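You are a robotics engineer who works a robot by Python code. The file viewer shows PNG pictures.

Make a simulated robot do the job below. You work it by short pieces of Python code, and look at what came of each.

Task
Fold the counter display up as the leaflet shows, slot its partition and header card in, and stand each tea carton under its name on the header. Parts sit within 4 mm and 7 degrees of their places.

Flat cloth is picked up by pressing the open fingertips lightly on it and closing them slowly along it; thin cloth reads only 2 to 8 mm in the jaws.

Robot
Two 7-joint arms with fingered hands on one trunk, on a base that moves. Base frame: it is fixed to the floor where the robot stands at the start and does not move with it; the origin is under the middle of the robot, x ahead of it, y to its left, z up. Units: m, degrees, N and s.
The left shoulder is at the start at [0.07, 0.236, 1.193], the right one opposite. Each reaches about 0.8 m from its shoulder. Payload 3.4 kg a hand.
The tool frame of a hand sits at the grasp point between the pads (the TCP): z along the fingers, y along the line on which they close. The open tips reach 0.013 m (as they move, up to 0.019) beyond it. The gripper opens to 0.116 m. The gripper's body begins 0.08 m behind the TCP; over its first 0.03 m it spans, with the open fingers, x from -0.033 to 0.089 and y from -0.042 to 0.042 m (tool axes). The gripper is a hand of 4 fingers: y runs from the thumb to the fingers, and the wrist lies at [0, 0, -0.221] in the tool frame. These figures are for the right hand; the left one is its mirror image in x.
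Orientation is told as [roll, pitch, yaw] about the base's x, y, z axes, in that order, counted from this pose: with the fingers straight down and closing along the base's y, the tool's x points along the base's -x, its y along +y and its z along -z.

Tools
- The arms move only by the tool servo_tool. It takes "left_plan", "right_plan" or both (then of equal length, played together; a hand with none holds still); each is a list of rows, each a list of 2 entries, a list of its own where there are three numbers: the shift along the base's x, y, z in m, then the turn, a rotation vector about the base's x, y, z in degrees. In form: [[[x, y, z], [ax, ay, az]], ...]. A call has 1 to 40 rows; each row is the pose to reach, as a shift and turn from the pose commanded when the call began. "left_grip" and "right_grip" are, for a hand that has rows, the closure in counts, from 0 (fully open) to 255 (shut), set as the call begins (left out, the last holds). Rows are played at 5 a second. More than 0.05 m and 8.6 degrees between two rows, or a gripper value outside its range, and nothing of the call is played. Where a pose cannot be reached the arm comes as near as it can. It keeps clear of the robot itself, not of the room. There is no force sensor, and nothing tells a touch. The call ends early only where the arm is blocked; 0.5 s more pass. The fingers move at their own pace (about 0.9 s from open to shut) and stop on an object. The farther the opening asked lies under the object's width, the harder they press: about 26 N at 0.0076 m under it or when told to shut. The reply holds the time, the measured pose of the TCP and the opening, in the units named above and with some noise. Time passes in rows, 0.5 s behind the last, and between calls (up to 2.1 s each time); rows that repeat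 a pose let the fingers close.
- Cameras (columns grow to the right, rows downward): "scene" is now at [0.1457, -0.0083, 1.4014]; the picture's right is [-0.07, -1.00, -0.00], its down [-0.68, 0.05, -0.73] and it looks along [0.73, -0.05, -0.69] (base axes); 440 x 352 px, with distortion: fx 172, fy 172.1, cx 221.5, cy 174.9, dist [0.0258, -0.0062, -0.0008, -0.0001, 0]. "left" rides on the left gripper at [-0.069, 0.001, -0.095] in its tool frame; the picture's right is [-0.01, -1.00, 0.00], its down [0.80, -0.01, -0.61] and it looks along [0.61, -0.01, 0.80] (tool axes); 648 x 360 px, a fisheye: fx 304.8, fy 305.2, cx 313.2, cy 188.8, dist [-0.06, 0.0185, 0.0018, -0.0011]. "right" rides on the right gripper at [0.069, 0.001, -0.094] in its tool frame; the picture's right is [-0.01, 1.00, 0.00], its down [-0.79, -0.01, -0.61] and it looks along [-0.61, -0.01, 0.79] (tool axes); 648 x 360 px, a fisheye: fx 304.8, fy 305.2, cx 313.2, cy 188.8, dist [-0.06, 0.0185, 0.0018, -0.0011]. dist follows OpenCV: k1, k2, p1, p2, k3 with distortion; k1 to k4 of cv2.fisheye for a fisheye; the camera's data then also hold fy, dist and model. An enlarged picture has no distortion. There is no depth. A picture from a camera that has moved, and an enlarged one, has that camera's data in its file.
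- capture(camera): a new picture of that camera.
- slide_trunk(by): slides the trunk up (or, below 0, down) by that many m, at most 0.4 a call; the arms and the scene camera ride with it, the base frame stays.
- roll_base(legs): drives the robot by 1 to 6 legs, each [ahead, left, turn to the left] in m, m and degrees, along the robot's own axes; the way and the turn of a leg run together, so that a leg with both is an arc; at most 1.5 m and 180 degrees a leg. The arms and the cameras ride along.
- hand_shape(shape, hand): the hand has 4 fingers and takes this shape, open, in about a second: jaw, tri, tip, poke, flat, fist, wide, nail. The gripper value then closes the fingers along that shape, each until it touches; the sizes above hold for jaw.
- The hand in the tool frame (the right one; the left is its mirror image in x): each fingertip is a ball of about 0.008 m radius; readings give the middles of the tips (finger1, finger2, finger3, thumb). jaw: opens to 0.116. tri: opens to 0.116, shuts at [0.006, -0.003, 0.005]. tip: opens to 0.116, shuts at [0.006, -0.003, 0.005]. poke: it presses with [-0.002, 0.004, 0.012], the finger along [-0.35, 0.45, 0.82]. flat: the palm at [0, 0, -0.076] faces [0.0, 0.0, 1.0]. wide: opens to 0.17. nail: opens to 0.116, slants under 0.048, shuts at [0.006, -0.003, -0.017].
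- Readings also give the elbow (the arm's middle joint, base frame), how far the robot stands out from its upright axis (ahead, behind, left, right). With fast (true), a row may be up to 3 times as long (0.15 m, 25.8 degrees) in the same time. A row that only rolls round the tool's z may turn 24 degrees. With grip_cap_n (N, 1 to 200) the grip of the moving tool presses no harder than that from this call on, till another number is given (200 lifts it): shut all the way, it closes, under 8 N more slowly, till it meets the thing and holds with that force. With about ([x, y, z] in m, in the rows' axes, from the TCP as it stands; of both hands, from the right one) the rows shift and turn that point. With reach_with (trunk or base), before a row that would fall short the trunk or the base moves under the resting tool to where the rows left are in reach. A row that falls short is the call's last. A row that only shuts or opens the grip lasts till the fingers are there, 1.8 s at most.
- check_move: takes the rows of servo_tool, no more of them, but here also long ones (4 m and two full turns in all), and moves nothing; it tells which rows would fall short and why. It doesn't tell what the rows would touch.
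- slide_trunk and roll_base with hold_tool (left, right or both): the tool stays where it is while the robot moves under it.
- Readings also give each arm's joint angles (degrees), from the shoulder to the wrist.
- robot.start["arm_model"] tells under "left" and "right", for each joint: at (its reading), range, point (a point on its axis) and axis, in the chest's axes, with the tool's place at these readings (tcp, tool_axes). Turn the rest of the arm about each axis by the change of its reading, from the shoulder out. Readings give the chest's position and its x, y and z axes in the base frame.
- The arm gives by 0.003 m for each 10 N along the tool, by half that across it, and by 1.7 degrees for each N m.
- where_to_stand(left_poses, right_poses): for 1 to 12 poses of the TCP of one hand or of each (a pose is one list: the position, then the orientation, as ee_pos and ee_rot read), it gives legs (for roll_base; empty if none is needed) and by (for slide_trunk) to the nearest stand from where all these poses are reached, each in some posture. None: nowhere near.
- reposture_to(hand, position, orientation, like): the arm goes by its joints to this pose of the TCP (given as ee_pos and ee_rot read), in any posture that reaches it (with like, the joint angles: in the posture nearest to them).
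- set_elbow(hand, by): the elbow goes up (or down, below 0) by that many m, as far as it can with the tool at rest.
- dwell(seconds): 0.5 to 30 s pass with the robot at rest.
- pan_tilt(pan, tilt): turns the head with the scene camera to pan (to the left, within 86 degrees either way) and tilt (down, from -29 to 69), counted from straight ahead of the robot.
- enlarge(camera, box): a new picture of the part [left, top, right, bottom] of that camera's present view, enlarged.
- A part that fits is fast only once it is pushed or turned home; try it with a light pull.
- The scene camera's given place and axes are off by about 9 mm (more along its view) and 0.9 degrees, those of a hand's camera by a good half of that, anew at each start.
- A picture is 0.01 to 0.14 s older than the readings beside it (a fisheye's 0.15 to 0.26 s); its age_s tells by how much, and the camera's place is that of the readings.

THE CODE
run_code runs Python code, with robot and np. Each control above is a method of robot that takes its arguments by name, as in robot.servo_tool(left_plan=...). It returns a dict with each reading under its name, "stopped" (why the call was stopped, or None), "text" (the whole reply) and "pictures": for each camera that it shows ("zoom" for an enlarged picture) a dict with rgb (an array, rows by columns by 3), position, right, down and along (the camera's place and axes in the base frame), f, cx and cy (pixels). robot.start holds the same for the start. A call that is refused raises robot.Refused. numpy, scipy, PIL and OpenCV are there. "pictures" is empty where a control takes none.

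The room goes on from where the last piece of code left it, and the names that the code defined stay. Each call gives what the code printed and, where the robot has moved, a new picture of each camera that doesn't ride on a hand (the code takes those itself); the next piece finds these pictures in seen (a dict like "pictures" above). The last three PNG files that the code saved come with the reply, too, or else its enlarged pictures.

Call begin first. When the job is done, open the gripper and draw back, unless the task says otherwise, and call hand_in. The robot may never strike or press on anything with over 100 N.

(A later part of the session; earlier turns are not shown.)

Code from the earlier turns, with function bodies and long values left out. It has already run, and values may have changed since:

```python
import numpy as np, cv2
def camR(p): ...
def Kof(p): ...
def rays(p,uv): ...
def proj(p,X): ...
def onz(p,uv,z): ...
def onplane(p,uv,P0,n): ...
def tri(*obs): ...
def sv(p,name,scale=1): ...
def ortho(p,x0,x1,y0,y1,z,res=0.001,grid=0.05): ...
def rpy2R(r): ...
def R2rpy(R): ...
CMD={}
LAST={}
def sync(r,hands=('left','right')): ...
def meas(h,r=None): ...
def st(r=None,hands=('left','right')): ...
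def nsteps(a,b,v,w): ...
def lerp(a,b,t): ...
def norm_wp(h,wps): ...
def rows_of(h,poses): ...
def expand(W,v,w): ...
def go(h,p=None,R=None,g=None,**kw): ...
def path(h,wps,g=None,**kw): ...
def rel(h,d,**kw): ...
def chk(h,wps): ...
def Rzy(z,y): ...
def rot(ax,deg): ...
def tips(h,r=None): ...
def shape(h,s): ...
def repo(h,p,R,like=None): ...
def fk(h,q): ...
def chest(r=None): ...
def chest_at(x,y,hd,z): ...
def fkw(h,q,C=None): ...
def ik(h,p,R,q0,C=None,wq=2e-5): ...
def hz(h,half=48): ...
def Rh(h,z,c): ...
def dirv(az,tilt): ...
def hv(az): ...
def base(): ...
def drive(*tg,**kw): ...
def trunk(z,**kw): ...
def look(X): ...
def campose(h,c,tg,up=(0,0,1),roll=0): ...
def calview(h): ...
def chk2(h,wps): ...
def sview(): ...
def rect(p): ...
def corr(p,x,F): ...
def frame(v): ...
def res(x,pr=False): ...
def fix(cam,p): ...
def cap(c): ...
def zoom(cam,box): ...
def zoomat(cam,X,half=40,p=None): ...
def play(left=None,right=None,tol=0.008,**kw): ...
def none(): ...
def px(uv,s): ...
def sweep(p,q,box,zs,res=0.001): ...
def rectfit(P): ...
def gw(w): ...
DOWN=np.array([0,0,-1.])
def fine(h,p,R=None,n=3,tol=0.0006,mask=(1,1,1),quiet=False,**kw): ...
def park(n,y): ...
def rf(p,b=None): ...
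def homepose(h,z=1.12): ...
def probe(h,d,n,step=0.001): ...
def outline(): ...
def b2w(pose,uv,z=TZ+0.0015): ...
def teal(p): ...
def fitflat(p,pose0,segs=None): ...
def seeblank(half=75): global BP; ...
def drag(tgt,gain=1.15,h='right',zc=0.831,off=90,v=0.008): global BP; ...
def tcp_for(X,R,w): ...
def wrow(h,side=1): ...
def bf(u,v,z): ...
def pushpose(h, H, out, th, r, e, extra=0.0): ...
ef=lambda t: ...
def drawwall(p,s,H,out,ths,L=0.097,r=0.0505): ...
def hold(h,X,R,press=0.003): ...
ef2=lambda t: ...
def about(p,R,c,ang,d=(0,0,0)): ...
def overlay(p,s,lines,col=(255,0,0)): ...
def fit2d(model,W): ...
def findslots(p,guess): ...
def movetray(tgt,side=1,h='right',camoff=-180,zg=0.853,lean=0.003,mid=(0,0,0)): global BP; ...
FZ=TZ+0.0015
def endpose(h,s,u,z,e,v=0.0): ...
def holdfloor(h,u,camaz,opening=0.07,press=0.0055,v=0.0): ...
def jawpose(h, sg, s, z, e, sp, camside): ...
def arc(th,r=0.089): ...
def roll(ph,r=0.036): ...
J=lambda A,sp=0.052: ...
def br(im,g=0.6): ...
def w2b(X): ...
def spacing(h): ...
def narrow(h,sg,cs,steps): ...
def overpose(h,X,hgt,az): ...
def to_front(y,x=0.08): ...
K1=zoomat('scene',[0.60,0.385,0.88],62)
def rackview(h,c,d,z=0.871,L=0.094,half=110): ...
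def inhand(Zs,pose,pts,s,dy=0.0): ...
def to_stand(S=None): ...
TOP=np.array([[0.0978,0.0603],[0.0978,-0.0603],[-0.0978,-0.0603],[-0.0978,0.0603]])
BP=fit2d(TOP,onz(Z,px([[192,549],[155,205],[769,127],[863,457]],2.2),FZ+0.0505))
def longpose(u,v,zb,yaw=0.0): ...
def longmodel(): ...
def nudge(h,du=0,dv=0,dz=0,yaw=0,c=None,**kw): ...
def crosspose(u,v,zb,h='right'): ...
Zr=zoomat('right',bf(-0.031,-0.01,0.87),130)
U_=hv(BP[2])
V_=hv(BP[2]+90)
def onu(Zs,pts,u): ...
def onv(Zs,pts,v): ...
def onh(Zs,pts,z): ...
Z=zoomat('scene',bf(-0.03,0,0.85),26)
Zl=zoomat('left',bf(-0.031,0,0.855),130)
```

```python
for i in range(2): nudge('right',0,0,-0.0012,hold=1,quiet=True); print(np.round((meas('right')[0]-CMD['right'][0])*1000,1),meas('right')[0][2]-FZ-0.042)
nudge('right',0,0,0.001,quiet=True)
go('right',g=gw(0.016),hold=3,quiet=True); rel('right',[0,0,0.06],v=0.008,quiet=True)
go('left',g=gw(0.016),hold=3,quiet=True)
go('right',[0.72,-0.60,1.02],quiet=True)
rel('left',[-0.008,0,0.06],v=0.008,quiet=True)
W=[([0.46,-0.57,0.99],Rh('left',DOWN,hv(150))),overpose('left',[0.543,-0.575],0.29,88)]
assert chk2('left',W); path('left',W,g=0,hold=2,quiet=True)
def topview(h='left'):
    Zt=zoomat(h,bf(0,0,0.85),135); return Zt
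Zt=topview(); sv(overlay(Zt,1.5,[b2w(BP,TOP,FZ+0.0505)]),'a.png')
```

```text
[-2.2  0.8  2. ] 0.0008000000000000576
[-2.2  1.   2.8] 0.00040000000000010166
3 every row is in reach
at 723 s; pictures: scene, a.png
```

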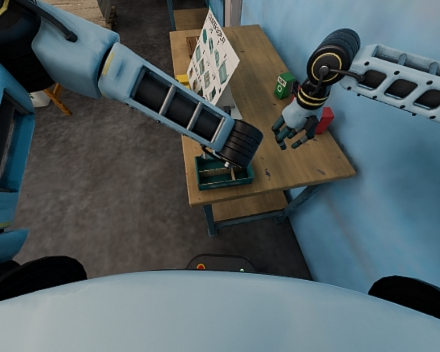

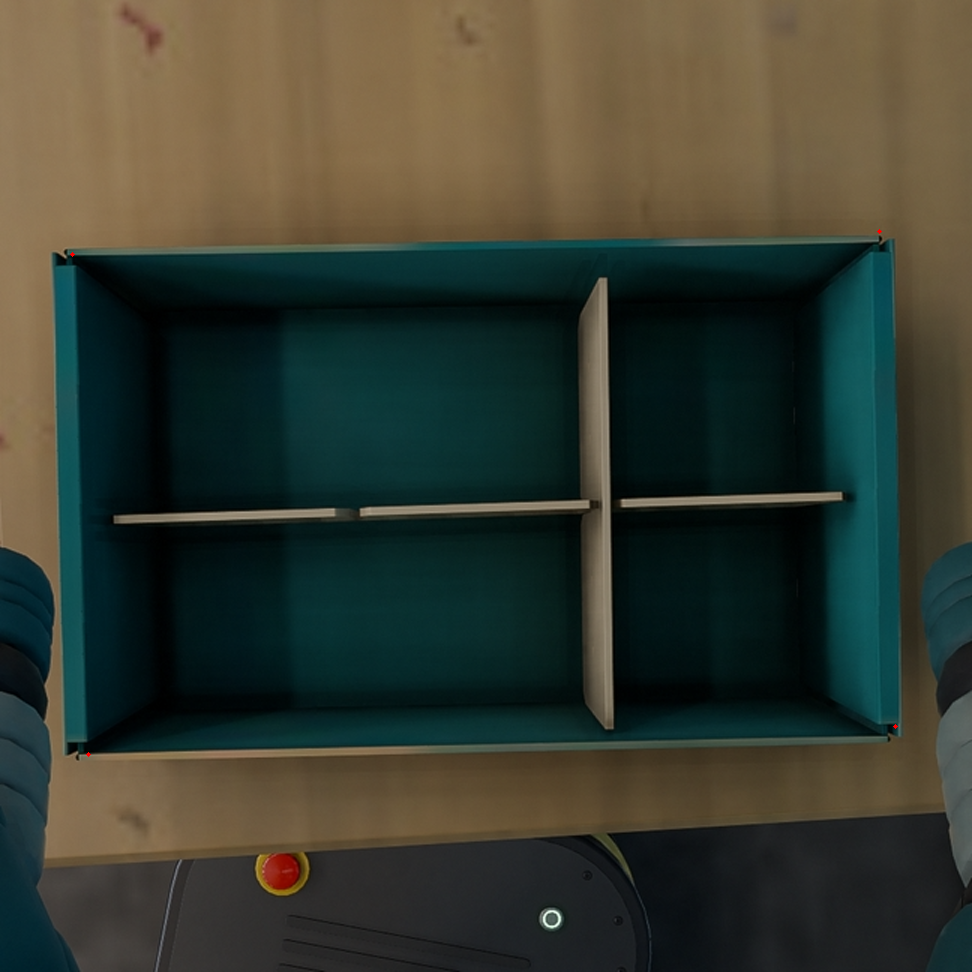

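```python
BP=fit2d(TOP,onz(Zt,px([[81,757],[68,252],[879,238],[888,738]],1.5),FZ+0.0505)); BP[2]%=360
print(onh(Zt,px([[117,519],[354,512],[840,496],[603,279],[610,728]],1.5),0.0456))
play(left=[homepose('left',1.17)],right=[homepose('right',1.17)],v=0.04,quiet=True)
to_front(0.30,0.07); print(base())
C2c=np.array([0.548,0.373]); dC=hv(91.4)
Rc=Rh('left',DOWN,dC); Gc=np.array([*C2c,0.8665])
W=[([0.47,0.45,1.10],Rc),(Gc+[0,0,0.10],Rc),(Gc+[0,0,0.04],Rc)]
assert chk2('left',W+[(Gc,Rc)])
path('left',W[:2],g=gw(0.016),quiet=True); path('left',W[2:],v=0.015,hold=2)
Zs,im=rackview('left',C2c,dC,L=0.057,half=170); sv(im,'a.png',0.8); look([0.6,0.38,0.9])
```

```text
fit [ 0.5424 -0.5672] 178.23128282450557 res mm 0.6
[[ 0.0897  0.0035  0.0456]
 [ 0.0314  0.003   0.0456]
 [-0.0892  0.0015  0.0456]
 [-0.0314 -0.0534  0.0456]
 [-0.0308  0.0578  0.0456]]
base [0.0657, 0.2896, 0.6] chest [0.0668, 0.2879, 1.2239] None
[0.0657 0.2896 0.6   ]
5 every row is in reach
left [0.5483 0.3716 0.907 ] [0.2, 0.1, 91.5] w 0.0148 err mm [ 0.3 -1.4  0.5] deg [-0.1  0.2  0.1] q [ 103   20 -124   90  -76   62   63] elb [0.4  0.6  1.27]
at 744 s; pictures: scene, a.png
```

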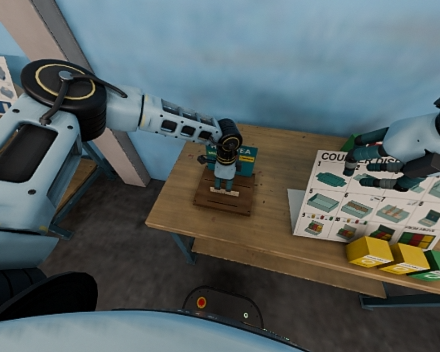

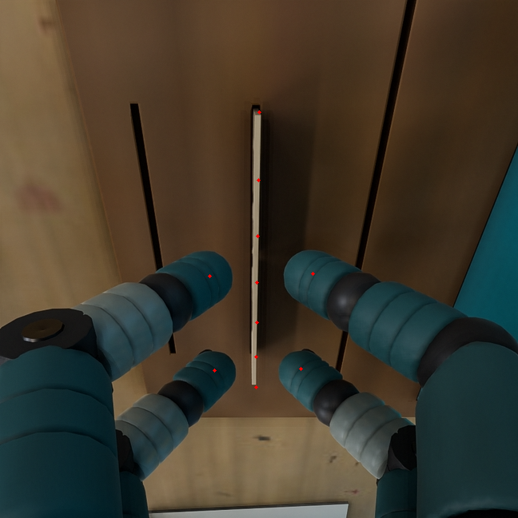

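```python
path('left',[(Gc+[-0.001,0.001,0.0],Rc)],v=0.008,hold=2)
r=go('left',g=255,cap_n=15,hold=4); print(r['left_fingertips'])
rel('left',[0,0,0.03],v=0.004,quiet=True)
path('left',[(CMD['left'][0]+[0,0,0.03],None),([0.45,0.56,1.08],None)],v=0.015,hold=2,quiet=True)
Hc=np.array([0.6535,0.375]); dH=hv(91.3)
Rhd=Rh('right',DOWN,-dH); Gh=np.array([*Hc,0.995])
W=[([0.52,0.25,1.15],Rh('right',DOWN,hv(-60))),(Gh+[0,0,0.10],Rhd),(Gh+[0,0,0.045],Rhd)]
assert chk2('right',W+[(Gh,Rhd)])
path('right',W[:2],g=gw(0.022),quiet=True); path('right',W[2:],v=0.015,hold=2)
Zs,im=rackview('right',Hc,dH,z=1.008,L=0.094,half=170); sv(im,'a.png',0.8)
```

```text
left [0.5453 0.3734 0.8691] [0.3, -0.1, 91.4] w 0.0148 err mm [-1.7 -0.6  2.6] deg [0.1 0.3 0. ] q [  98   18 -126   87  -79   58   64] elb [0.4  0.6  1.25]
left [0.5453 0.3735 0.8689] [0.2, -0.1, 91.4] w 0.0 err mm [-1.7 -0.5  2.4] deg [0.1 0.2 0. ] q [  98   19 -126   87  -79   58   64] elb [0.4  0.6  1.25]
[[-0.0184, 0.0059, 0.0041], [0.0194, 0.0056, 0.0037], [0.0194, -0.006, 0.0039], [-0.0186, -0.0069, 0.0032]]
4 right hand would fall short: row 2, 3, 4 (row 2: joint 2 at its end (1 is at the shoulder); short by 0.041 m and 6.0 degrees; no clear posture reaches the last pose from here; it does with the base 0.1 m ahead and 0.0 to the left; it does with the tool turned 
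Traceback (most recent call last):
  File "code107", line 8, in <module>
    assert chk2('right',W+[(Gh,Rhd)])
           ~~~~^^^^^^^^^^^^^^^^^^^^^^
AssertionError
at 754 s; pictures: scene
```

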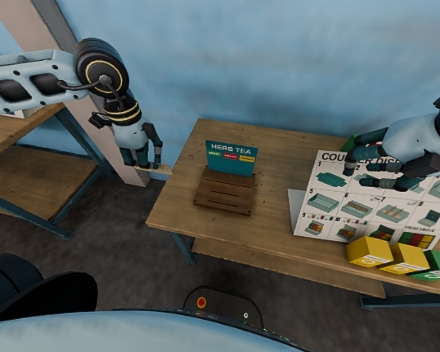

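```python
drive((0.115,0.46,0)); trunk(1.25)
W=[([0.56,0.30,1.17],Rh('right',dirv(20,10),hv(-60))),(Gh+[0,0,0.09],Rhd),(Gh+[0,0,0.045],Rhd)]
assert chk2('right',W+[(Gh,Rhd)])
path('right',W[:2],g=gw(0.022),quiet=True); path('right',W[2:],v=0.015,hold=2)
Zs,im=rackview('right',Hc,dH,z=1.008,L=0.094,half=170); sv(im,'a.png',0.8)
```

```text
base [0.1129, 0.4633, -0.0] chest [0.1176, 0.4604, 1.226] None
chest [0.1161, 0.4622, 1.2473] None
4 every row is in reach
right [0.6533 0.3757 1.0404] [0.0, 0.0, 91.3] w 0.022 err mm [-0.2  0.7  0.4] deg [ 0. -0.  0.] q [ 96  22 -96  76 -84  87  52] elb [0.45 0.15 1.27]
at 763 s; pictures: scene, a.png
```

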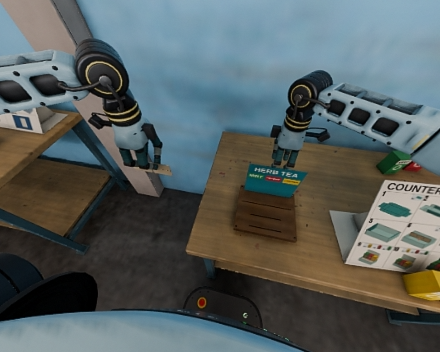

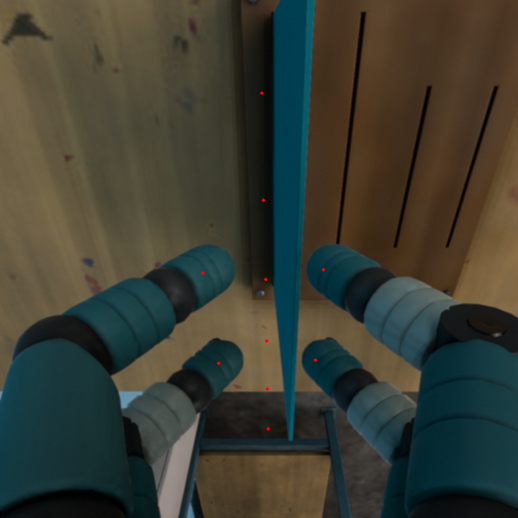

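```python
look([0.65,0.375,0.95]); Zh=zoomat('scene',[0.65,0.375,0.95],55); sv(Zh,'a.png',1.8)
nE=np.cross(rays(Zs,px([[291,440]],0.8))[0],rays(Zs,px([[311,5]],0.8))[0])
Tp=onplane(K1,px([[313,108],[806,119]],2.4),Zs['position'],nE); print(Tp)
```

```text
[[0.6391 0.4684 1.0194]
 [0.6426 0.2839 1.0191]]
at 764 s; pictures: scene, a.png
```

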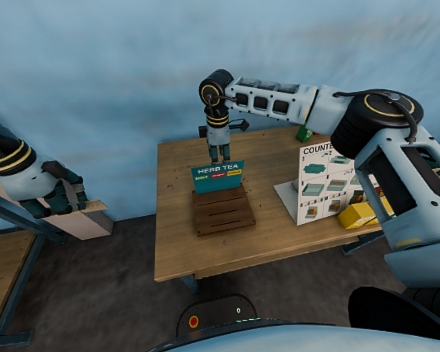

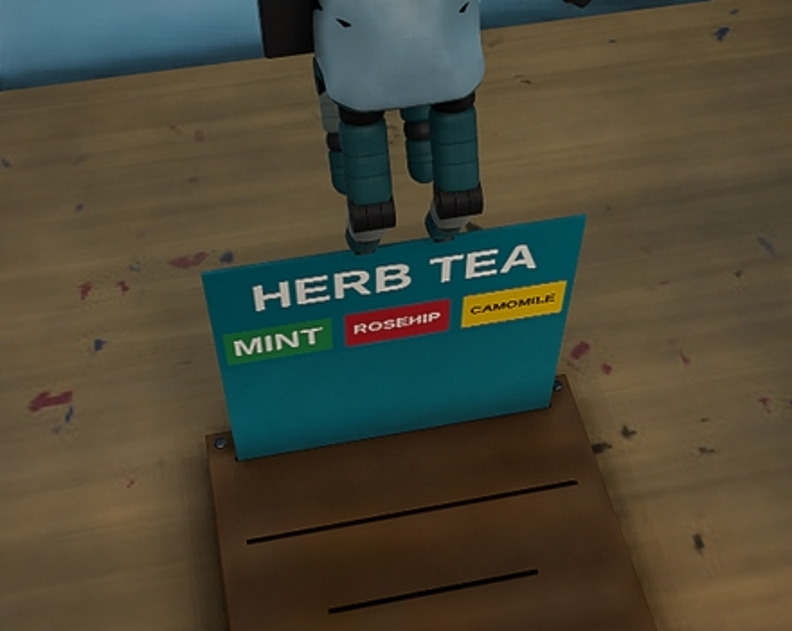

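```python
path('right',[([0.6445,0.375,1.04],Rhd),([0.6445,0.375,1.002],Rhd),([0.6535,0.375,1.002],Rhd)],v=0.006,hold=2)
r=go('right',g=255,cap_n=20,hold=4); print(r['right_fingertips'])
GH0=meas('right')
rel('right',[0,0,0.03],v=0.004,quiet=True)
path('right',[(CMD['right'][0]+[0,0,0.04],None),([0.52,0.33,1.12],None)],v=0.015,hold=3); print(LAST['r']['right_fingertips'])
p,R=meas('right'); look(p-[0,0,0.08]); Zs=zoomat('scene',p+[0,0,-0.07],66); HS3=(Zs,meas('right'))
Zr=zoomat('right',p+[0,0,-0.07],170); HR3=Zr
sv(np.hstack([cv2.resize(Zs['rgb'],None,fx=1.5,fy=1.5,interpolation=cv2.INTER_CUBIC)[:518],cv2.resize(Zr['rgb'],(518,518))]),'a.png')
```

```text
right [0.6532 0.375  1.0019] [0.1, 0.0, 91.3] w 0.022 err mm [-0.3  0.  -0.1] deg [-0.   0.1  0. ] q [ 92  22 -98  76 -87  84  52] elb [0.45 0.15 1.26]
right [0.6531 0.3752 1.0016] [0.1, 0.0, 91.3] w 0.0 err mm [-0.4  0.2 -0.4] deg [-0.   0.1  0. ] q [ 92  22 -98  76 -87  84  52] elb [0.45 0.15 1.26]
[[0.0184, 0.0061, 0.0041], [-0.0186, 0.0053, 0.0044], [-0.0195, -0.0058, 0.0045], [0.0182, -0.0042, 0.0038]]
right [0.5205 0.3305 1.1203] [0.0, 0.0, 91.2] w 0.0 err mm [0.5 0.5 0.3] deg [ 0.   0.  -0.1] q [106  44 -90 114 -75  95  69] elb [0.39 0.05 1.31]
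[[0.0184, 0.0061, 0.0041], [-0.0186, 0.0053, 0.0044], [-0.0195, -0.0058, 0.0045], [0.0182, -0.0042, 0.0038]]
at 775 s; pictures: scene, a.png
```

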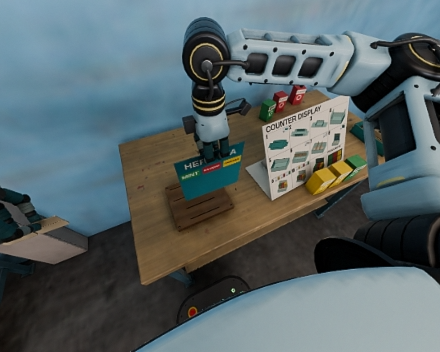

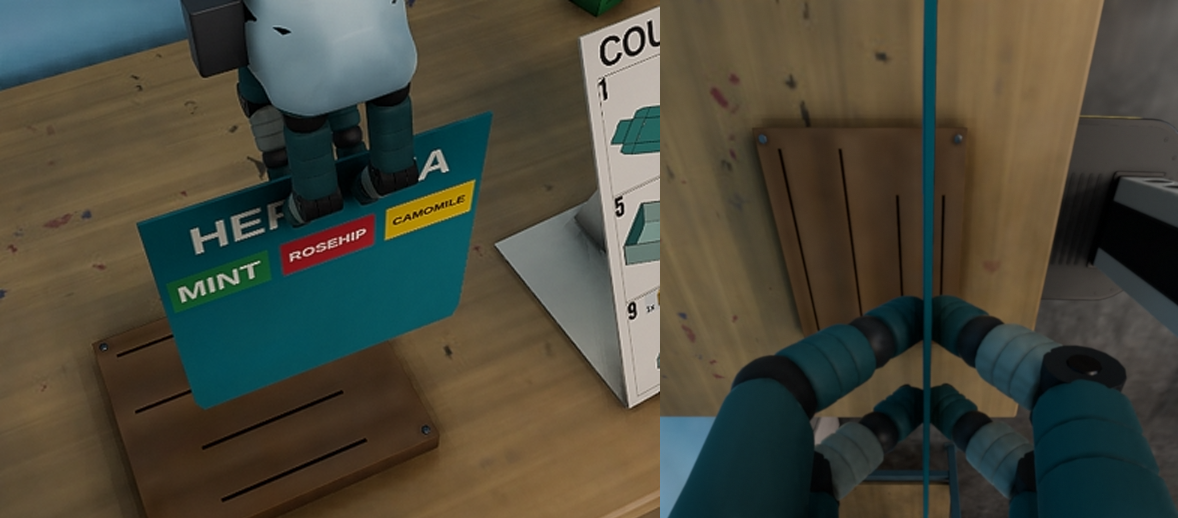

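```python
X,T=inhand(*HS3,[[137,224],[492,112],[205,409],[452,316],[192,397],[459,307]],1.5); print(T)
play(left=[(rf([0.38,0.25,1.10]),None)],right=[(rf([0.38,-0.2,1.16]),None)],quiet=True,v=0.02)
to_stand((0.48,-0.975,78))
if np.hypot(*(base()[:2]-[0.46,-0.995]))>0.025: drive((0.46,-0.995,78))
trunk(1.22); st()
look([0.54,-0.565,0.83])
Z=zoomat('scene',bf(0,0,0.84),40); sv(overlay(Z,2.0,[b2w(BP,TOP,FZ+0.0505)]),'a.png')
```

```text
[[-0.0949 -0.     -0.0137]
 [ 0.0939 -0.     -0.0095]
 [-0.0922  0.      0.1737]
 [ 0.087  -0.      0.1798]
 [-0.0974 -0.      0.1534]
 [ 0.0918  0.      0.1715]]
base [0.4715, -0.9598, 77.8] chest [0.4737, -0.9564, 1.2505] None
base [0.4635, -0.9954, 77.9] chest [0.4617, -0.9918, 1.2501] None
chest [0.462, -0.9933, 1.2209] None
left [ 0.2918 -0.5719  1.0684] [0.0, 0.1, 168.6] w 0.0 err mm [0. 0. 0.] deg [0. 0. 0.] q [ 131   68 -121  126  -74   88   54] elb [ 0.03 -0.73  1.29]
right [ 0.7322 -0.6654  1.1299] [0.2, -0.2, 169.5] w 0.0 err mm [0. 0. 0.] deg [0. 0. 0.] q [111  58 -88 121 -70 101  63] elb [ 0.95 -0.87  1.28]
at 795 s; pictures: scene, a.png
```

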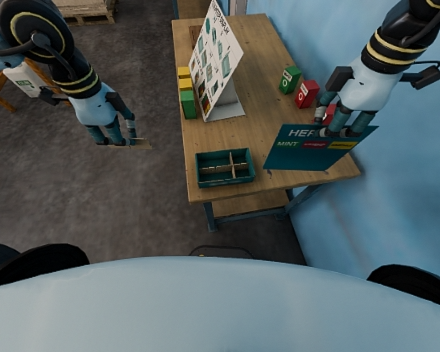

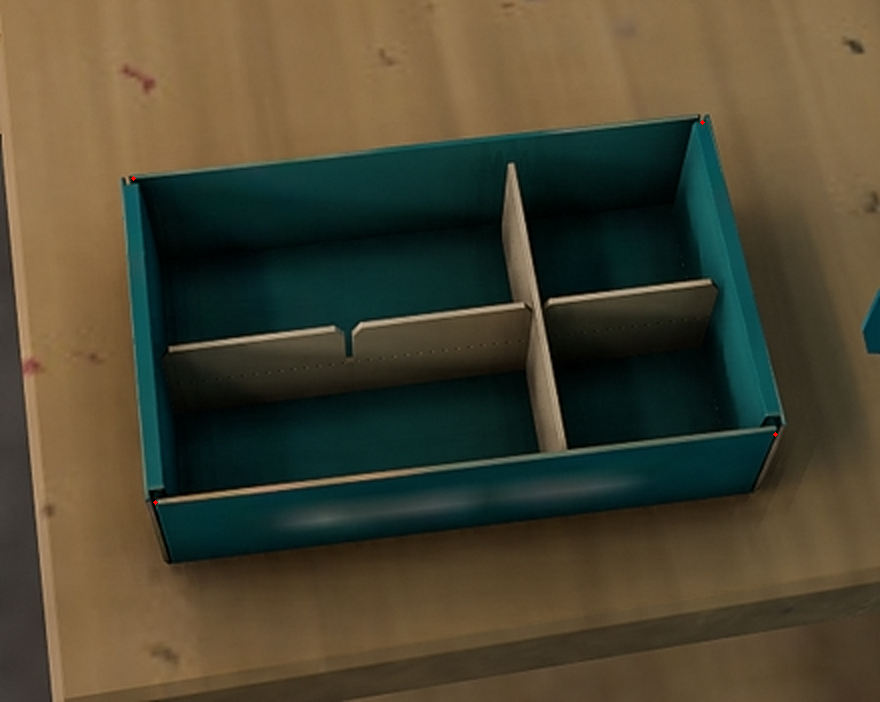

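```python
BP=fit2d(TOP,onz(Z,px([[158,501],[135,178],[699,117],[775,428]],2),FZ+0.0505)); BP[2]%=360
U_=hv(BP[2]); V_=hv(BP[2]+90)
print(onh(Z,px([[346,324],[171,347],[712,281]],2),0.0456))
W=[crosspose(0.10,0.002,0.14,'left'),crosspose(0.0314,0.0028,0.09,'left'),crosspose(0.0314,0.0028,0.059,'left')]
assert chk2('left',W+[crosspose(0.0314,0.002,0.0,'left')])
path('left',W[:2],v=0.02,quiet=True); path('left',W[2:],v=0.01,hold=2)
Z=zoomat('scene',bf(0.03,0,0.87),26); Zl=zoomat('left',bf(0.031,-0.01,0.87),150)
sv(np.hstack([cv2.resize(Z['rgb'],None,fx=1.85,fy=1.85,interpolation=cv2.INTER_CUBIC)[:648],Zl['rgb']]),'a.png')
```

```text
fit [ 0.5429 -0.5661] 178.7741121081394 res mm 0.9
[[ 0.0326  0.0026  0.0456]
 [ 0.09    0.0038  0.0456]
 [-0.0898  0.0018  0.0456]]
5 every row is in reach
left [ 0.5111 -0.5687  0.9224] [0.3, -0.1, 88.9] w 0.0 err mm [-0.3 -0.5 -0.1] deg [0.1 0.3 0.1] q [ 102   20 -116  101  -82   67   -2] elb [ 0.23 -0.61  1.26]
at 800 s; pictures: scene, a.png
```

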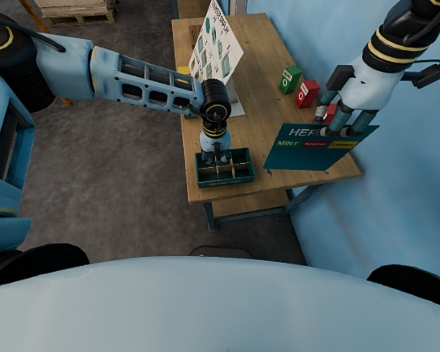

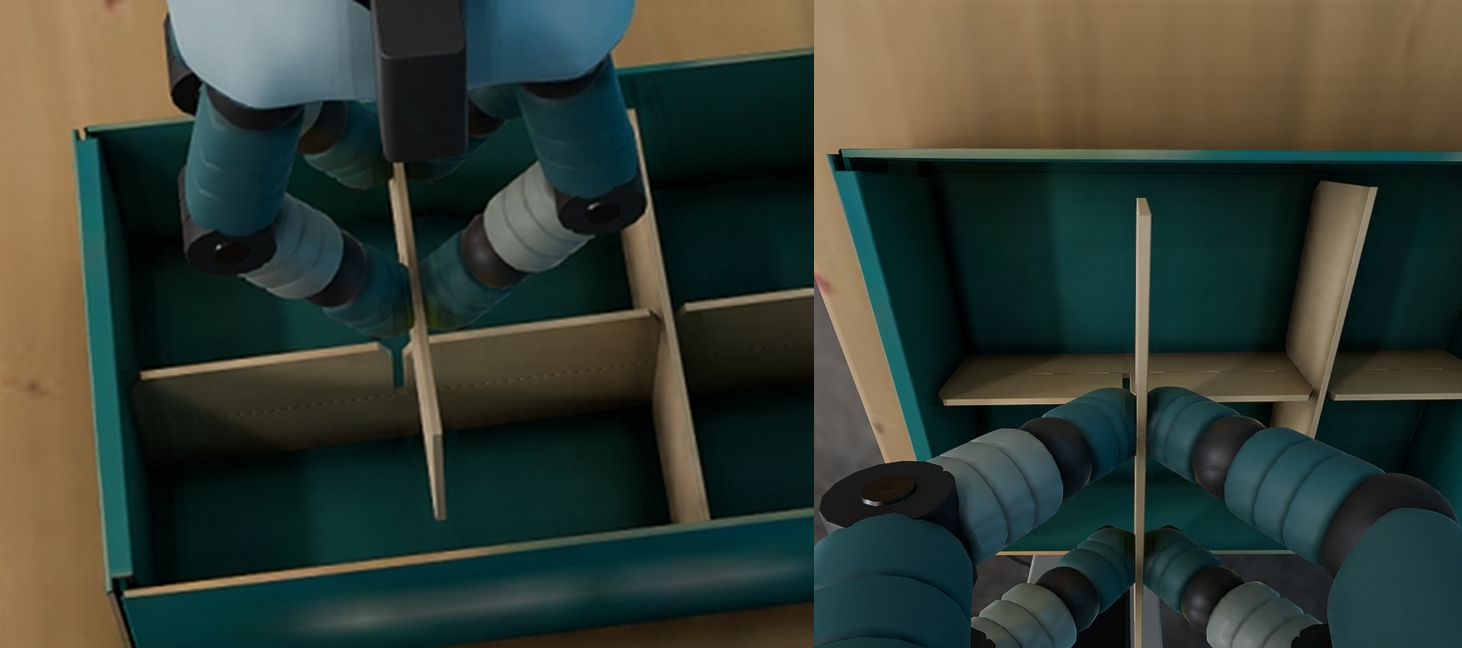

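```python
print('slot L',onh(Zl,[[312,375]],0.023),'long',onh(Zl,[[135,402],[489,398]],0.0456),'walls',onh(Zl,[[100,156],[600,156],[200,552],[470,552]],0.051))
print('strip L',onh(Zl,[[328,199]],0.0595),onh(Zl,[[332,213],[324,640]],0.104))
print('slot S',onh(Z,px([[398,388]],1.85),0.023),onh(Z,px([[396,338]],1.85),0.0456))
print('strip S',onh(Z,px([[439,519]],1.85),0.0595),onh(Z,px([[436,434],[398,165]],1.85),0.104))
print(Zl['f'],w2b(Zl['position']),w2b(meas('left')[0]));none()
```

```text
slot L [[0.0338 0.0023 0.023 ]] long [[ 0.0903  0.003   0.0456]
 [-0.0229  0.0015  0.0456]] walls [[ 0.0836 -0.0598  0.051 ]
 [-0.0344 -0.0607  0.051 ]
 [ 0.0766  0.0606  0.051 ]
 [-0.0268  0.0611  0.051 ]]
strip L [[ 0.0302 -0.0523  0.0595]] [[ 0.031  -0.0531  0.104 ]
 [ 0.0308  0.0493  0.104 ]]
slot S [[0.0322 0.0029 0.023 ]] [[0.032  0.0023 0.0456]]
strip S [[0.0286 0.056  0.0595]] [[ 0.029   0.0586  0.104 ]
 [ 0.0291 -0.006   0.104 ]]
498.2 [[ 0.0346 -0.0608  0.1979]] [[0.0317 0.0033 0.1009]]
at 800 s; pictures: none, as the robot has not moved
```

```python
nudge('left',0.0033,0,-0.006,v=0.003,hold=2,quiet=True)
Zl=zoomat('left',bf(0.031,-0.01,0.87),150); a=Zl['rgb'][100:560,120:520]
nudge('left',0,0,-0.022,v=0.003,hold=2)
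Z=zoomat('scene',bf(0.03,0,0.86),26); Zl=zoomat('left',bf(0.031,-0.01,0.86),150)
sv(np.hstack([a,Zl['rgb'][100:560,120:520],cv2.resize(Z['rgb'],(576,460))]),'a.png')
```

```text
left [ 0.5088 -0.5691  0.8959] [0.3, -0.1, 88.9] w 0.0 err mm [ 0.7 -1.   1.4] deg [0.1 0.3 0.1] q [  99   19 -118  100  -85   64   -2] elb [ 0.23 -0.6   1.25]
at 803 s; pictures: scene, a.png
```

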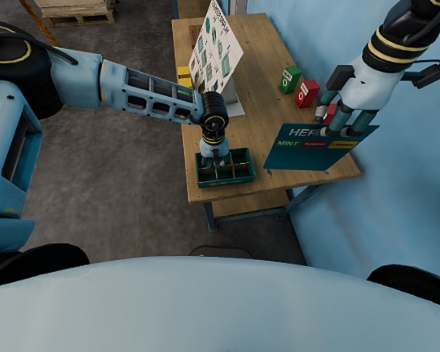

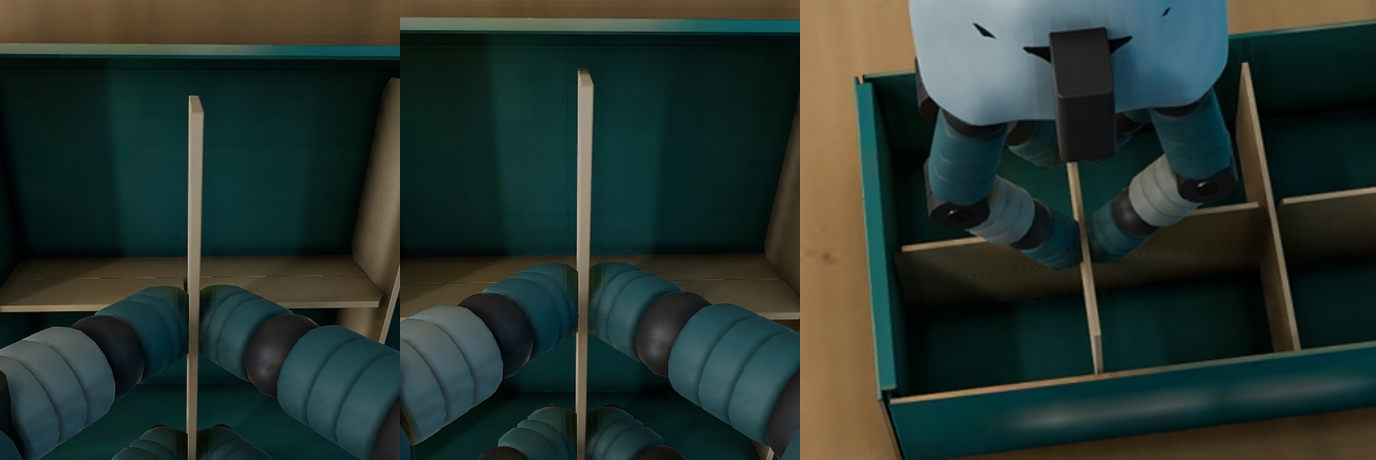

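```python
for dz in (-0.012,-0.012,-0.004,-0.002,-0.0015,-0.0015,-0.001):
    nudge('left',0,0,dz,v=0.003,hold=1,quiet=True); e=(meas('left')[0]-CMD['left'][0])*1000; print(np.round(e,1),round(meas('left')[0][2]-FZ-0.042,4))
    if e[2]>3.6: break
Z=zoomat('scene',bf(0.0,0,0.85),32); sv(Z,'a.png',1.6)
```

```text
[ 1.4 -0.5  0.3] 0.0193
[ 0.7 -0.3 -1.1] 0.0059
[ 0.9 -0.9  0. ] 0.003
[-0.  -0.7  0.8] 0.0018
[ 0.8 -0.8  0.2] -0.0003
[ 0.7 -0.9  2. ] 0.0
[ 1.2 -1.1  2.8] -0.0002
at 809 s; pictures: scene, a.png
```

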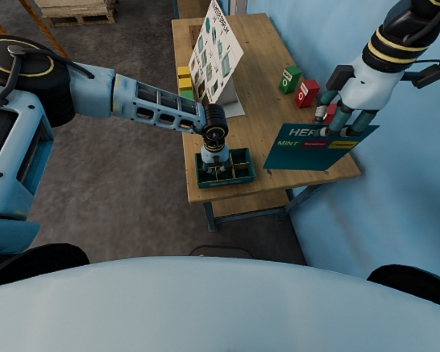

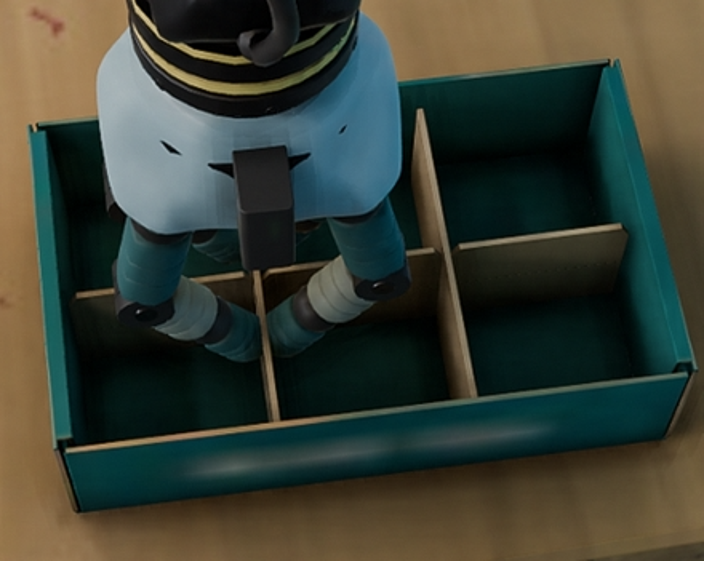

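```python
nudge('left',0,0,0.0015,quiet=True)
go('left',g=gw(0.016),hold=3,quiet=True); rel('left',[0,0,0.07],v=0.008,quiet=True)
W=[overpose('left',[0.535,-0.545],0.29,88)]
assert chk2('left',W); path('left',W,g=0,hold=2,quiet=True)
Zt=topview(); sv(overlay(Zt,1.5,[b2w(BP,TOP,FZ+0.0505)])[180:800],'a.png')
```

```text
1 every row is in reach
at 816 s; pictures: scene, a.png
```

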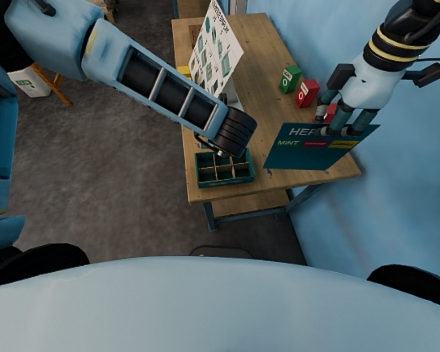

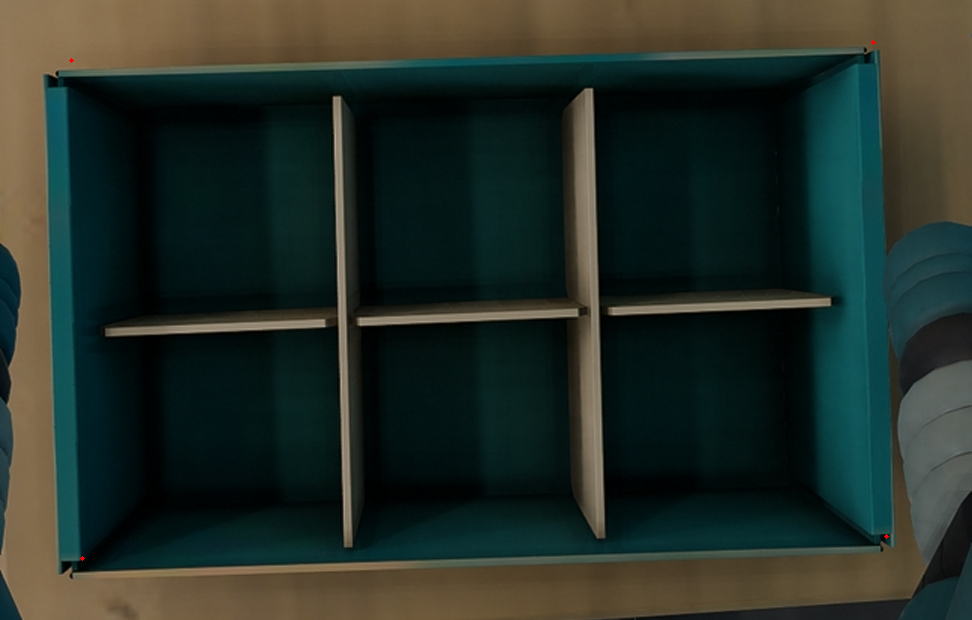

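```python
BPs=BP.copy()
BP=fit2d(TOP,onz(Zt,px([[72,575+180],[59,73+180],[864,50+180],[882,549+180]],1.5),FZ+0.0505)); BP[2]%=360
print(onh(Zt,px([[337,97+180],[588,89+180],[348,546+180],[601,538+180],[108,331+180],[829,302+180]],1.5),0.0456))
BPl=BP.copy(); BP=(BPs+BPl)/2; U_=hv(BP[2]); V_=hv(BP[2]+90)
side=campose('left',bf(0.26,-0.057,FZ+0.17),bf(0.0,-0.057,FZ+0.05),roll=180)
W=[([0.40,-0.54,1.0],Rh('left',DOWN,hv(140))),side]
assert chk2('left',W); path('left',W,hold=1)
def hdpose(u,v,zb): return bf(u,v,FZ+zb+0.177),Rh('right',DOWN,-U_)
W=[hdpose(-0.02,-0.057,0.11),hdpose(0,-0.057,0.064)]
assert chk2('right',W+[hdpose(0,-0.057,0)])
path('right',W[:1],v=0.02,quiet=True); path('right',W[1:],v=0.01,hold=2)
Z=zoomat('scene',bf(0.0,-0.03,0.93),46); Zl=zoomat('left',bf(0.0,-0.057,0.885),100)
sv(np.hstack([cv2.resize(Z['rgb'],None,fx=1.85,fy=1.85,interpolation=cv2.INTER_CUBIC)[:648],Zl['rgb']]),'a.png')
```

```text
fit [ 0.5406 -0.5691] 179.12342541858618 res mm 0.7
[[ 0.0315 -0.0538  0.0456]
 [-0.0309 -0.054   0.0456]
 [ 0.032   0.0575  0.0456]
 [-0.0307  0.0576  0.0456]
 [ 0.0897  0.0025  0.0456]
 [-0.0894  0.0008  0.0456]]
4 every row is in reach
left [ 0.3884 -0.5086  0.9408] [0.1, 27.6, 178.4] w 0.116 err mm [ 0.1 -0.9  1. ] deg [-0.4  0.3  0. ] q [ 100   61 -117  109  -72   49   47] elb [ 0.06 -0.68  1.24]
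4 every row is in reach
right [ 0.5421 -0.5107  1.0618] [0.0, 0.2, 178.9] w 0.0 err mm [-0.7 -0.1 -0.7] deg [-0.  -0.2 -0. ] q [100   8 -92  74 -80  92  56] elb [ 0.77 -0.71  1.27]
at 825 s; pictures: scene, a.png
```

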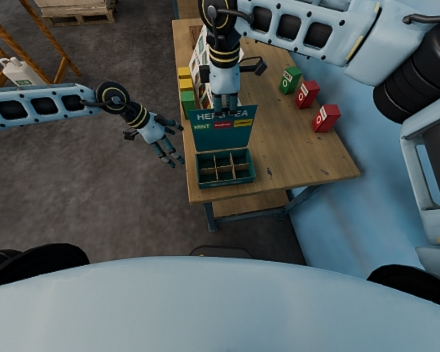

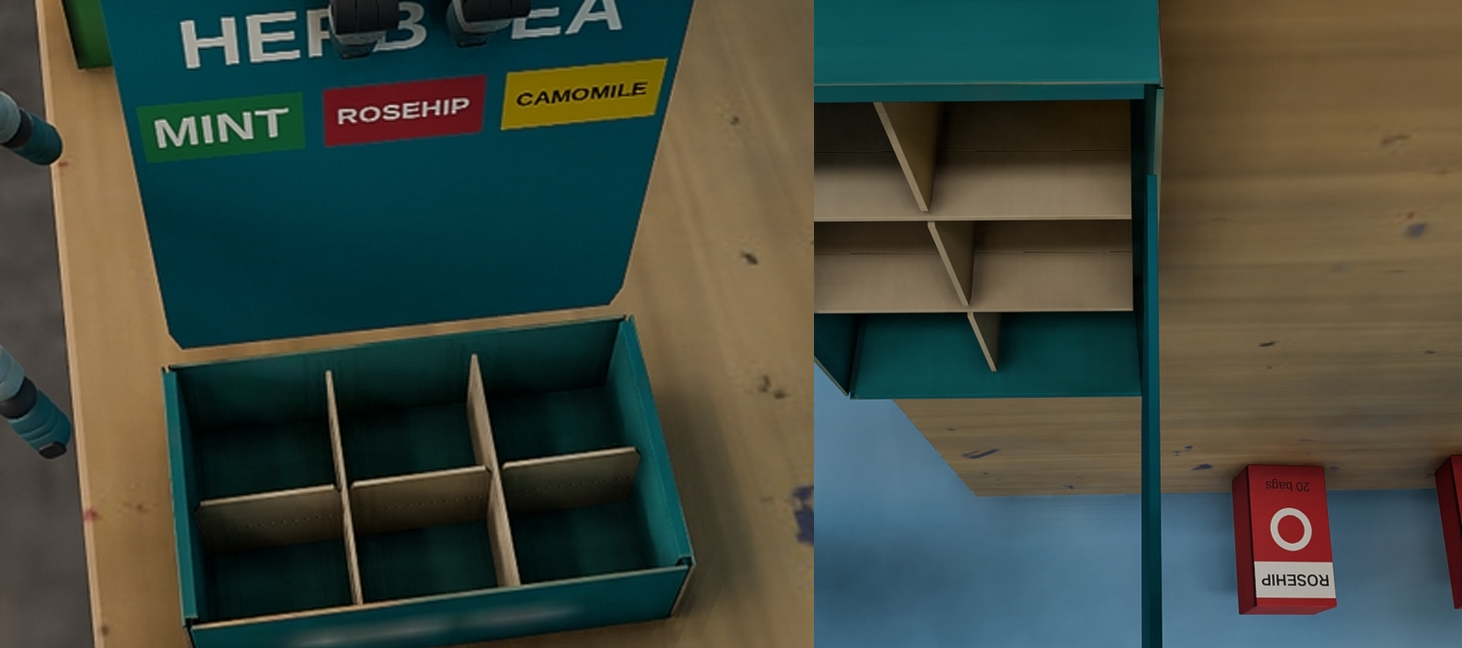

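```python
print('wall',onh(Zl,[[340,92],[348,92]],0.0505),'strips',onh(Zl,[[317,217],[319,309]],0.0456))
print('hdr near',onu(Zl,[[334,175],[343,175]],0.089),'far',onu(Zl,[[328,420]],-0.089),onu(Zl,[[328,640],[348,640]],0.094))
print('scene hdr',onv(Z,px([[183,349],[610,304],[167,332],[622,289],[106,0],[694,0]],1.85),-0.056))
print('scene tray',onh(Z,px([[176,374],[622,322],[172,367],[626,316]],1.85),0.051))
none()
```

```text
wall [[ 0.0949 -0.0601  0.0505]
 [ 0.0949 -0.0618  0.0505]] strips [[ 0.0323 -0.0552  0.0456]
 [-0.0306 -0.0558  0.0456]]
hdr near [[ 0.089  -0.0586  0.0677]
 [ 0.089  -0.0605  0.0677]] far [[-0.089  -0.0592  0.0667]] [[ 0.094  -0.0559  0.161 ]
 [ 0.094  -0.0592  0.1611]]
scene hdr [[ 0.0897 -0.056   0.0694]
 [-0.0884 -0.056   0.0686]
 [ 0.0946 -0.056   0.0822]
 [-0.0921 -0.056   0.0783]
 [ 0.0914 -0.056   0.2533]
 [-0.0936 -0.056   0.2314]]
scene tray [[ 0.0947 -0.0566  0.051 ]
 [-0.0966 -0.0584  0.051 ]
 [ 0.0961 -0.0604  0.051 ]
 [-0.0989 -0.0613  0.051 ]]
at 825 s; pictures: none, as the robot has not moved
```

```python
go('right',CMD['right'][0]-V_*0.001,rot(V_,0.6)@rot(U_,1.0)@CMD['right'][1],quiet=True,hold=1)
nudge('right',0,0,-0.012,v=0.003,hold=3)
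Zl=zoomat('left',bf(0.0,-0.057,0.875),70); Z=zoomat('scene',bf(0.0,-0.05,0.88),34)
sv(np.hstack([cv2.resize(Z['rgb'],None,fx=1.85,fy=1.85,interpolation=cv2.INTER_CUBIC)[:648],Zl['rgb'][:,150:500]]),'a.png')
```

```text
right [ 0.542  -0.5099  1.0499] [0.8, 0.7, 178.9] w 0.0 err mm [-0.8 -0.3 -0.6] deg [ 0.2 -0.1 -0. ] q [ 99   7 -93  73 -81  91  55] elb [ 0.77 -0.71  1.26]
at 828 s; pictures: scene, a.png
```

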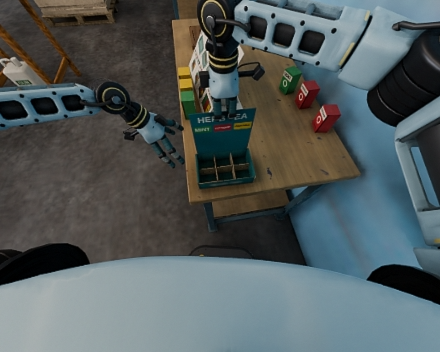

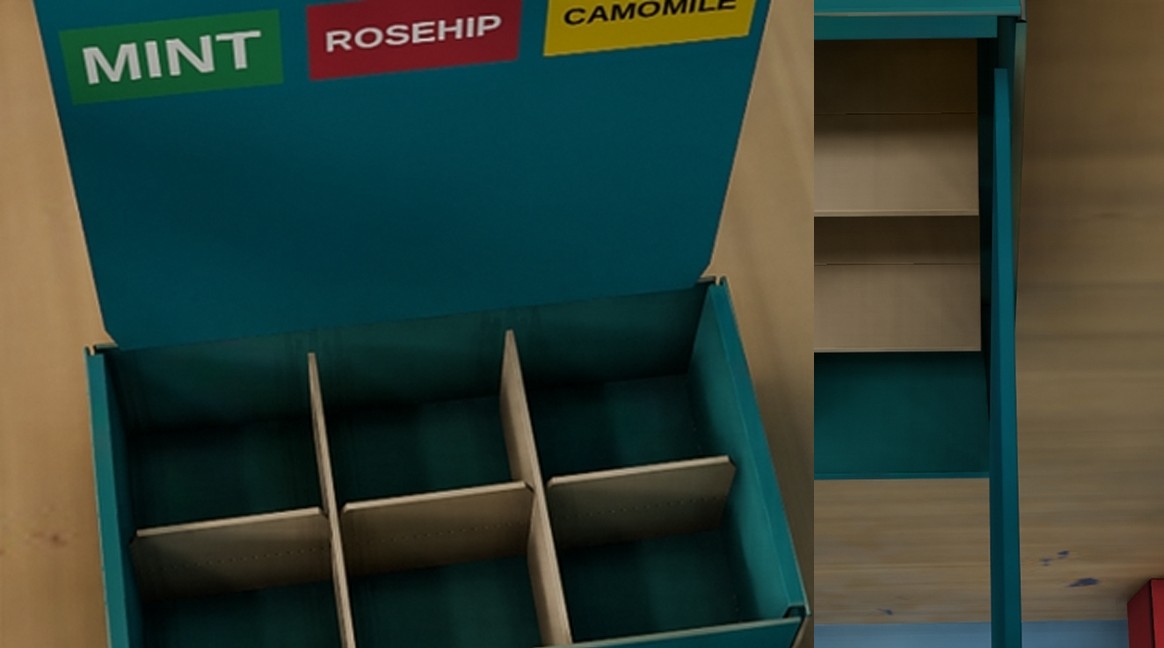

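```python
for dz in (-0.008,-0.008,-0.008):
    nudge('right',0,0,dz,v=0.003,hold=1,quiet=True); e=(meas('right')[0]-CMD['right'][0])*1000; print(np.round(e,1),round(meas('right')[0][2]-FZ-0.173,4))
    if e[2]>2.8: break
Zl=zoomat('left',bf(0.0,-0.057,0.875),70); Z=zoomat('scene',bf(0.0,-0.05,0.88),34)
sv(np.hstack([cv2.resize(Z['rgb'],(626,500)),cv2.resize(Zl['rgb'],(500,500))[:,100:400]]),'a.png')
```

```text
[-0.3  0.3  0. ] 0.048
[ 0.3  0.4 -0.6] 0.0394
[-0.9 -0.1  0.6] 0.0326
at 831 s; pictures: scene, a.png
```

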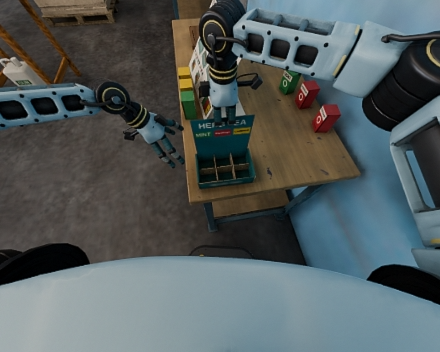

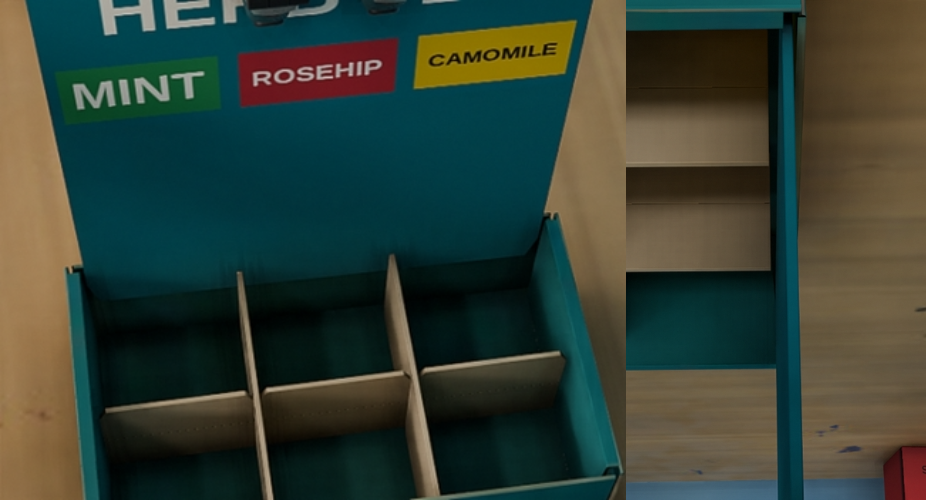

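```python
for dz in (-0.012,-0.012,-0.005,-0.002,-0.0015,-0.0015,-0.0015,-0.0015,-0.0015):
    nudge('right',0,0,dz,v=0.003,hold=1,quiet=True); e=(meas('right')[0]-CMD['right'][0])*1000; print(np.round(e,1),round(meas('right')[0][2]-FZ-0.173,4))
    if e[2]>2.5: break
Zl=zoomat('left',bf(0.0,-0.057,0.89),100); Z=zoomat('scene',bf(0.0,-0.05,0.90),42)
sv(np.hstack([cv2.resize(Z['rgb'],(626,500)),cv2.resize(Zl['rgb'],(500,500))[:,100:400]]),'a.png')
```

```text
[-0.3  1.3 -0.1] 0.0199
[-1.3  0.2 -0.3] 0.0077
[ 0.6  1.2 -1.9] 0.0011
[ 0.8  1.  -0.3] 0.0007
[0.7 1.3 1.1] 0.0006
[-1.8  0.7  3.4] 0.0014
at 836 s; pictures: scene, a.png
```

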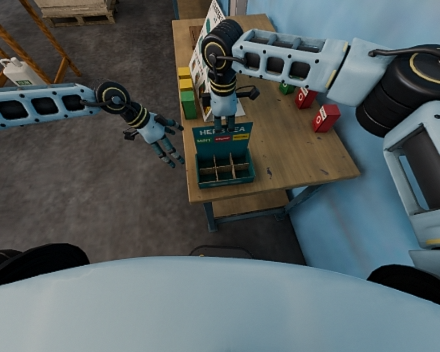

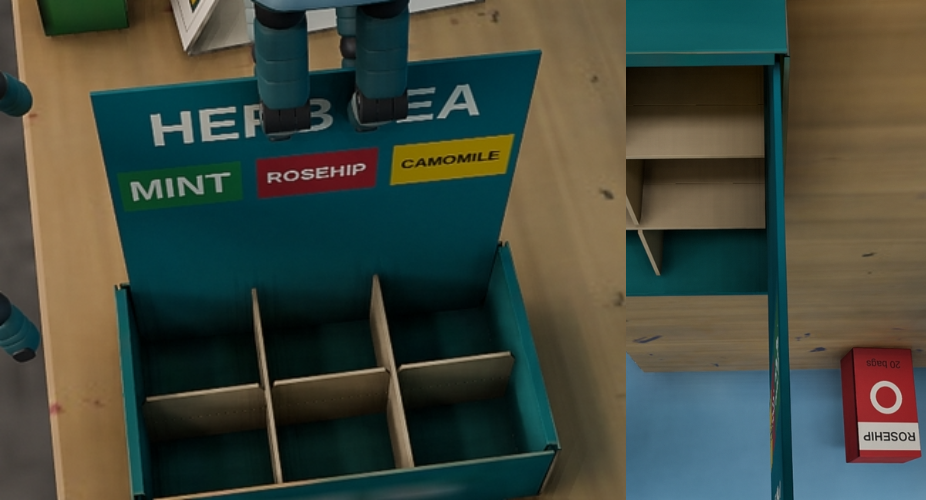

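```python
nudge('right',0,-0.002,0.002,v=0.002,hold=1,quiet=True)
go('right',g=gw(0.022),hold=4,quiet=True)
rel('right',[0,0,0.05],v=0.006,quiet=True); rel('right',[0.12,-0.08,0.03],v=0.02,quiet=True,hold=2)
Zl=zoomat('left',bf(0.0,-0.057,0.90),130); Z=zoomat('scene',bf(0.0,-0.05,0.90),42)
sv(np.hstack([cv2.resize(Z['rgb'],None,fx=1.85,fy=1.85,interpolation=cv2.INTER_CUBIC)[:648],Zl['rgb'][:,150:500]]),'a.png')
```

```text
at 843 s; pictures: scene, a.png
```

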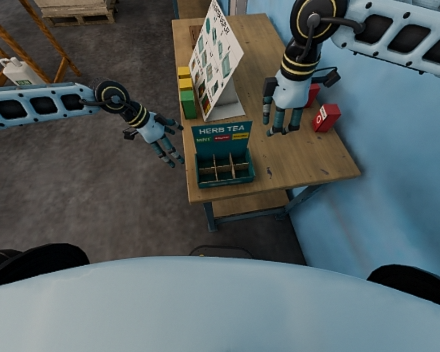

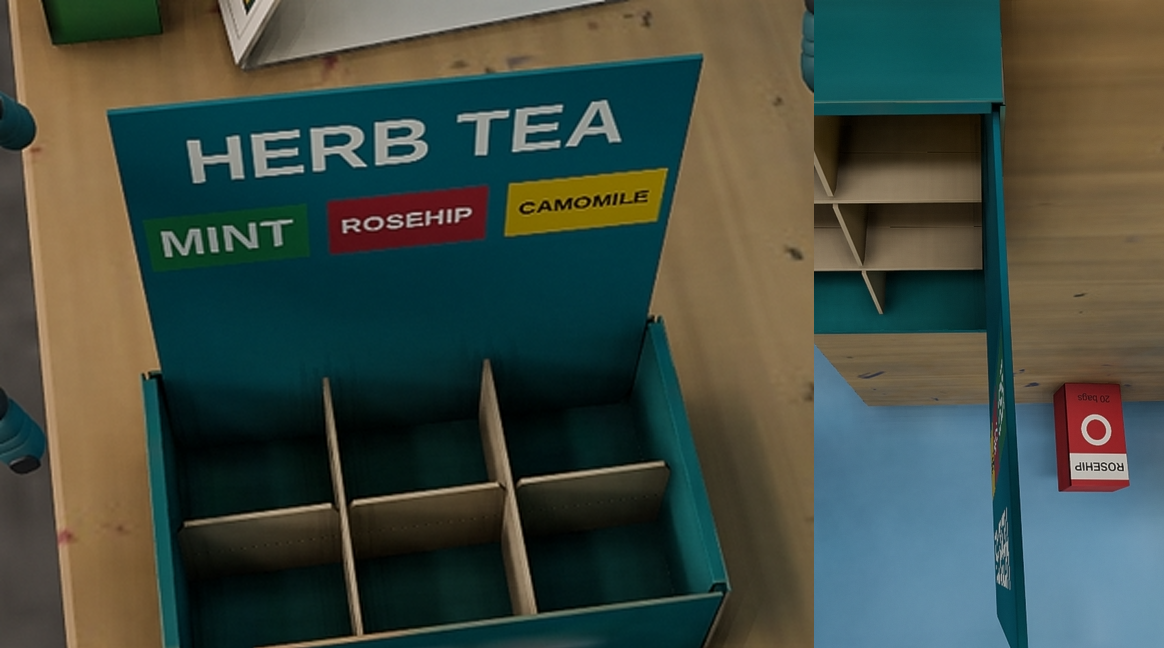

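```python
print(onu(Zl,[[331,115],[358,645]],0.094), onh(Zl,[[339,108]],0.0505))
play(left=[homepose('left',1.15)],right=[(rf([0.38,-0.22,1.2]),Rh('right',dirv(58+40,20),hv(58)))],v=0.03,quiet=True)
look([0.97,-0.3,0.87]); S=cap('scene'); F1=zoomat('scene',[0.965,-0.29,0.87],46,S); sv(F1,'a.png',2.2)
```

```text
[[ 0.094  -0.0595  0.05  ]
 [ 0.094  -0.0627  0.187 ]] [[ 0.0979 -0.0617  0.0505]]
at 849 s; pictures: scene, a.png
```

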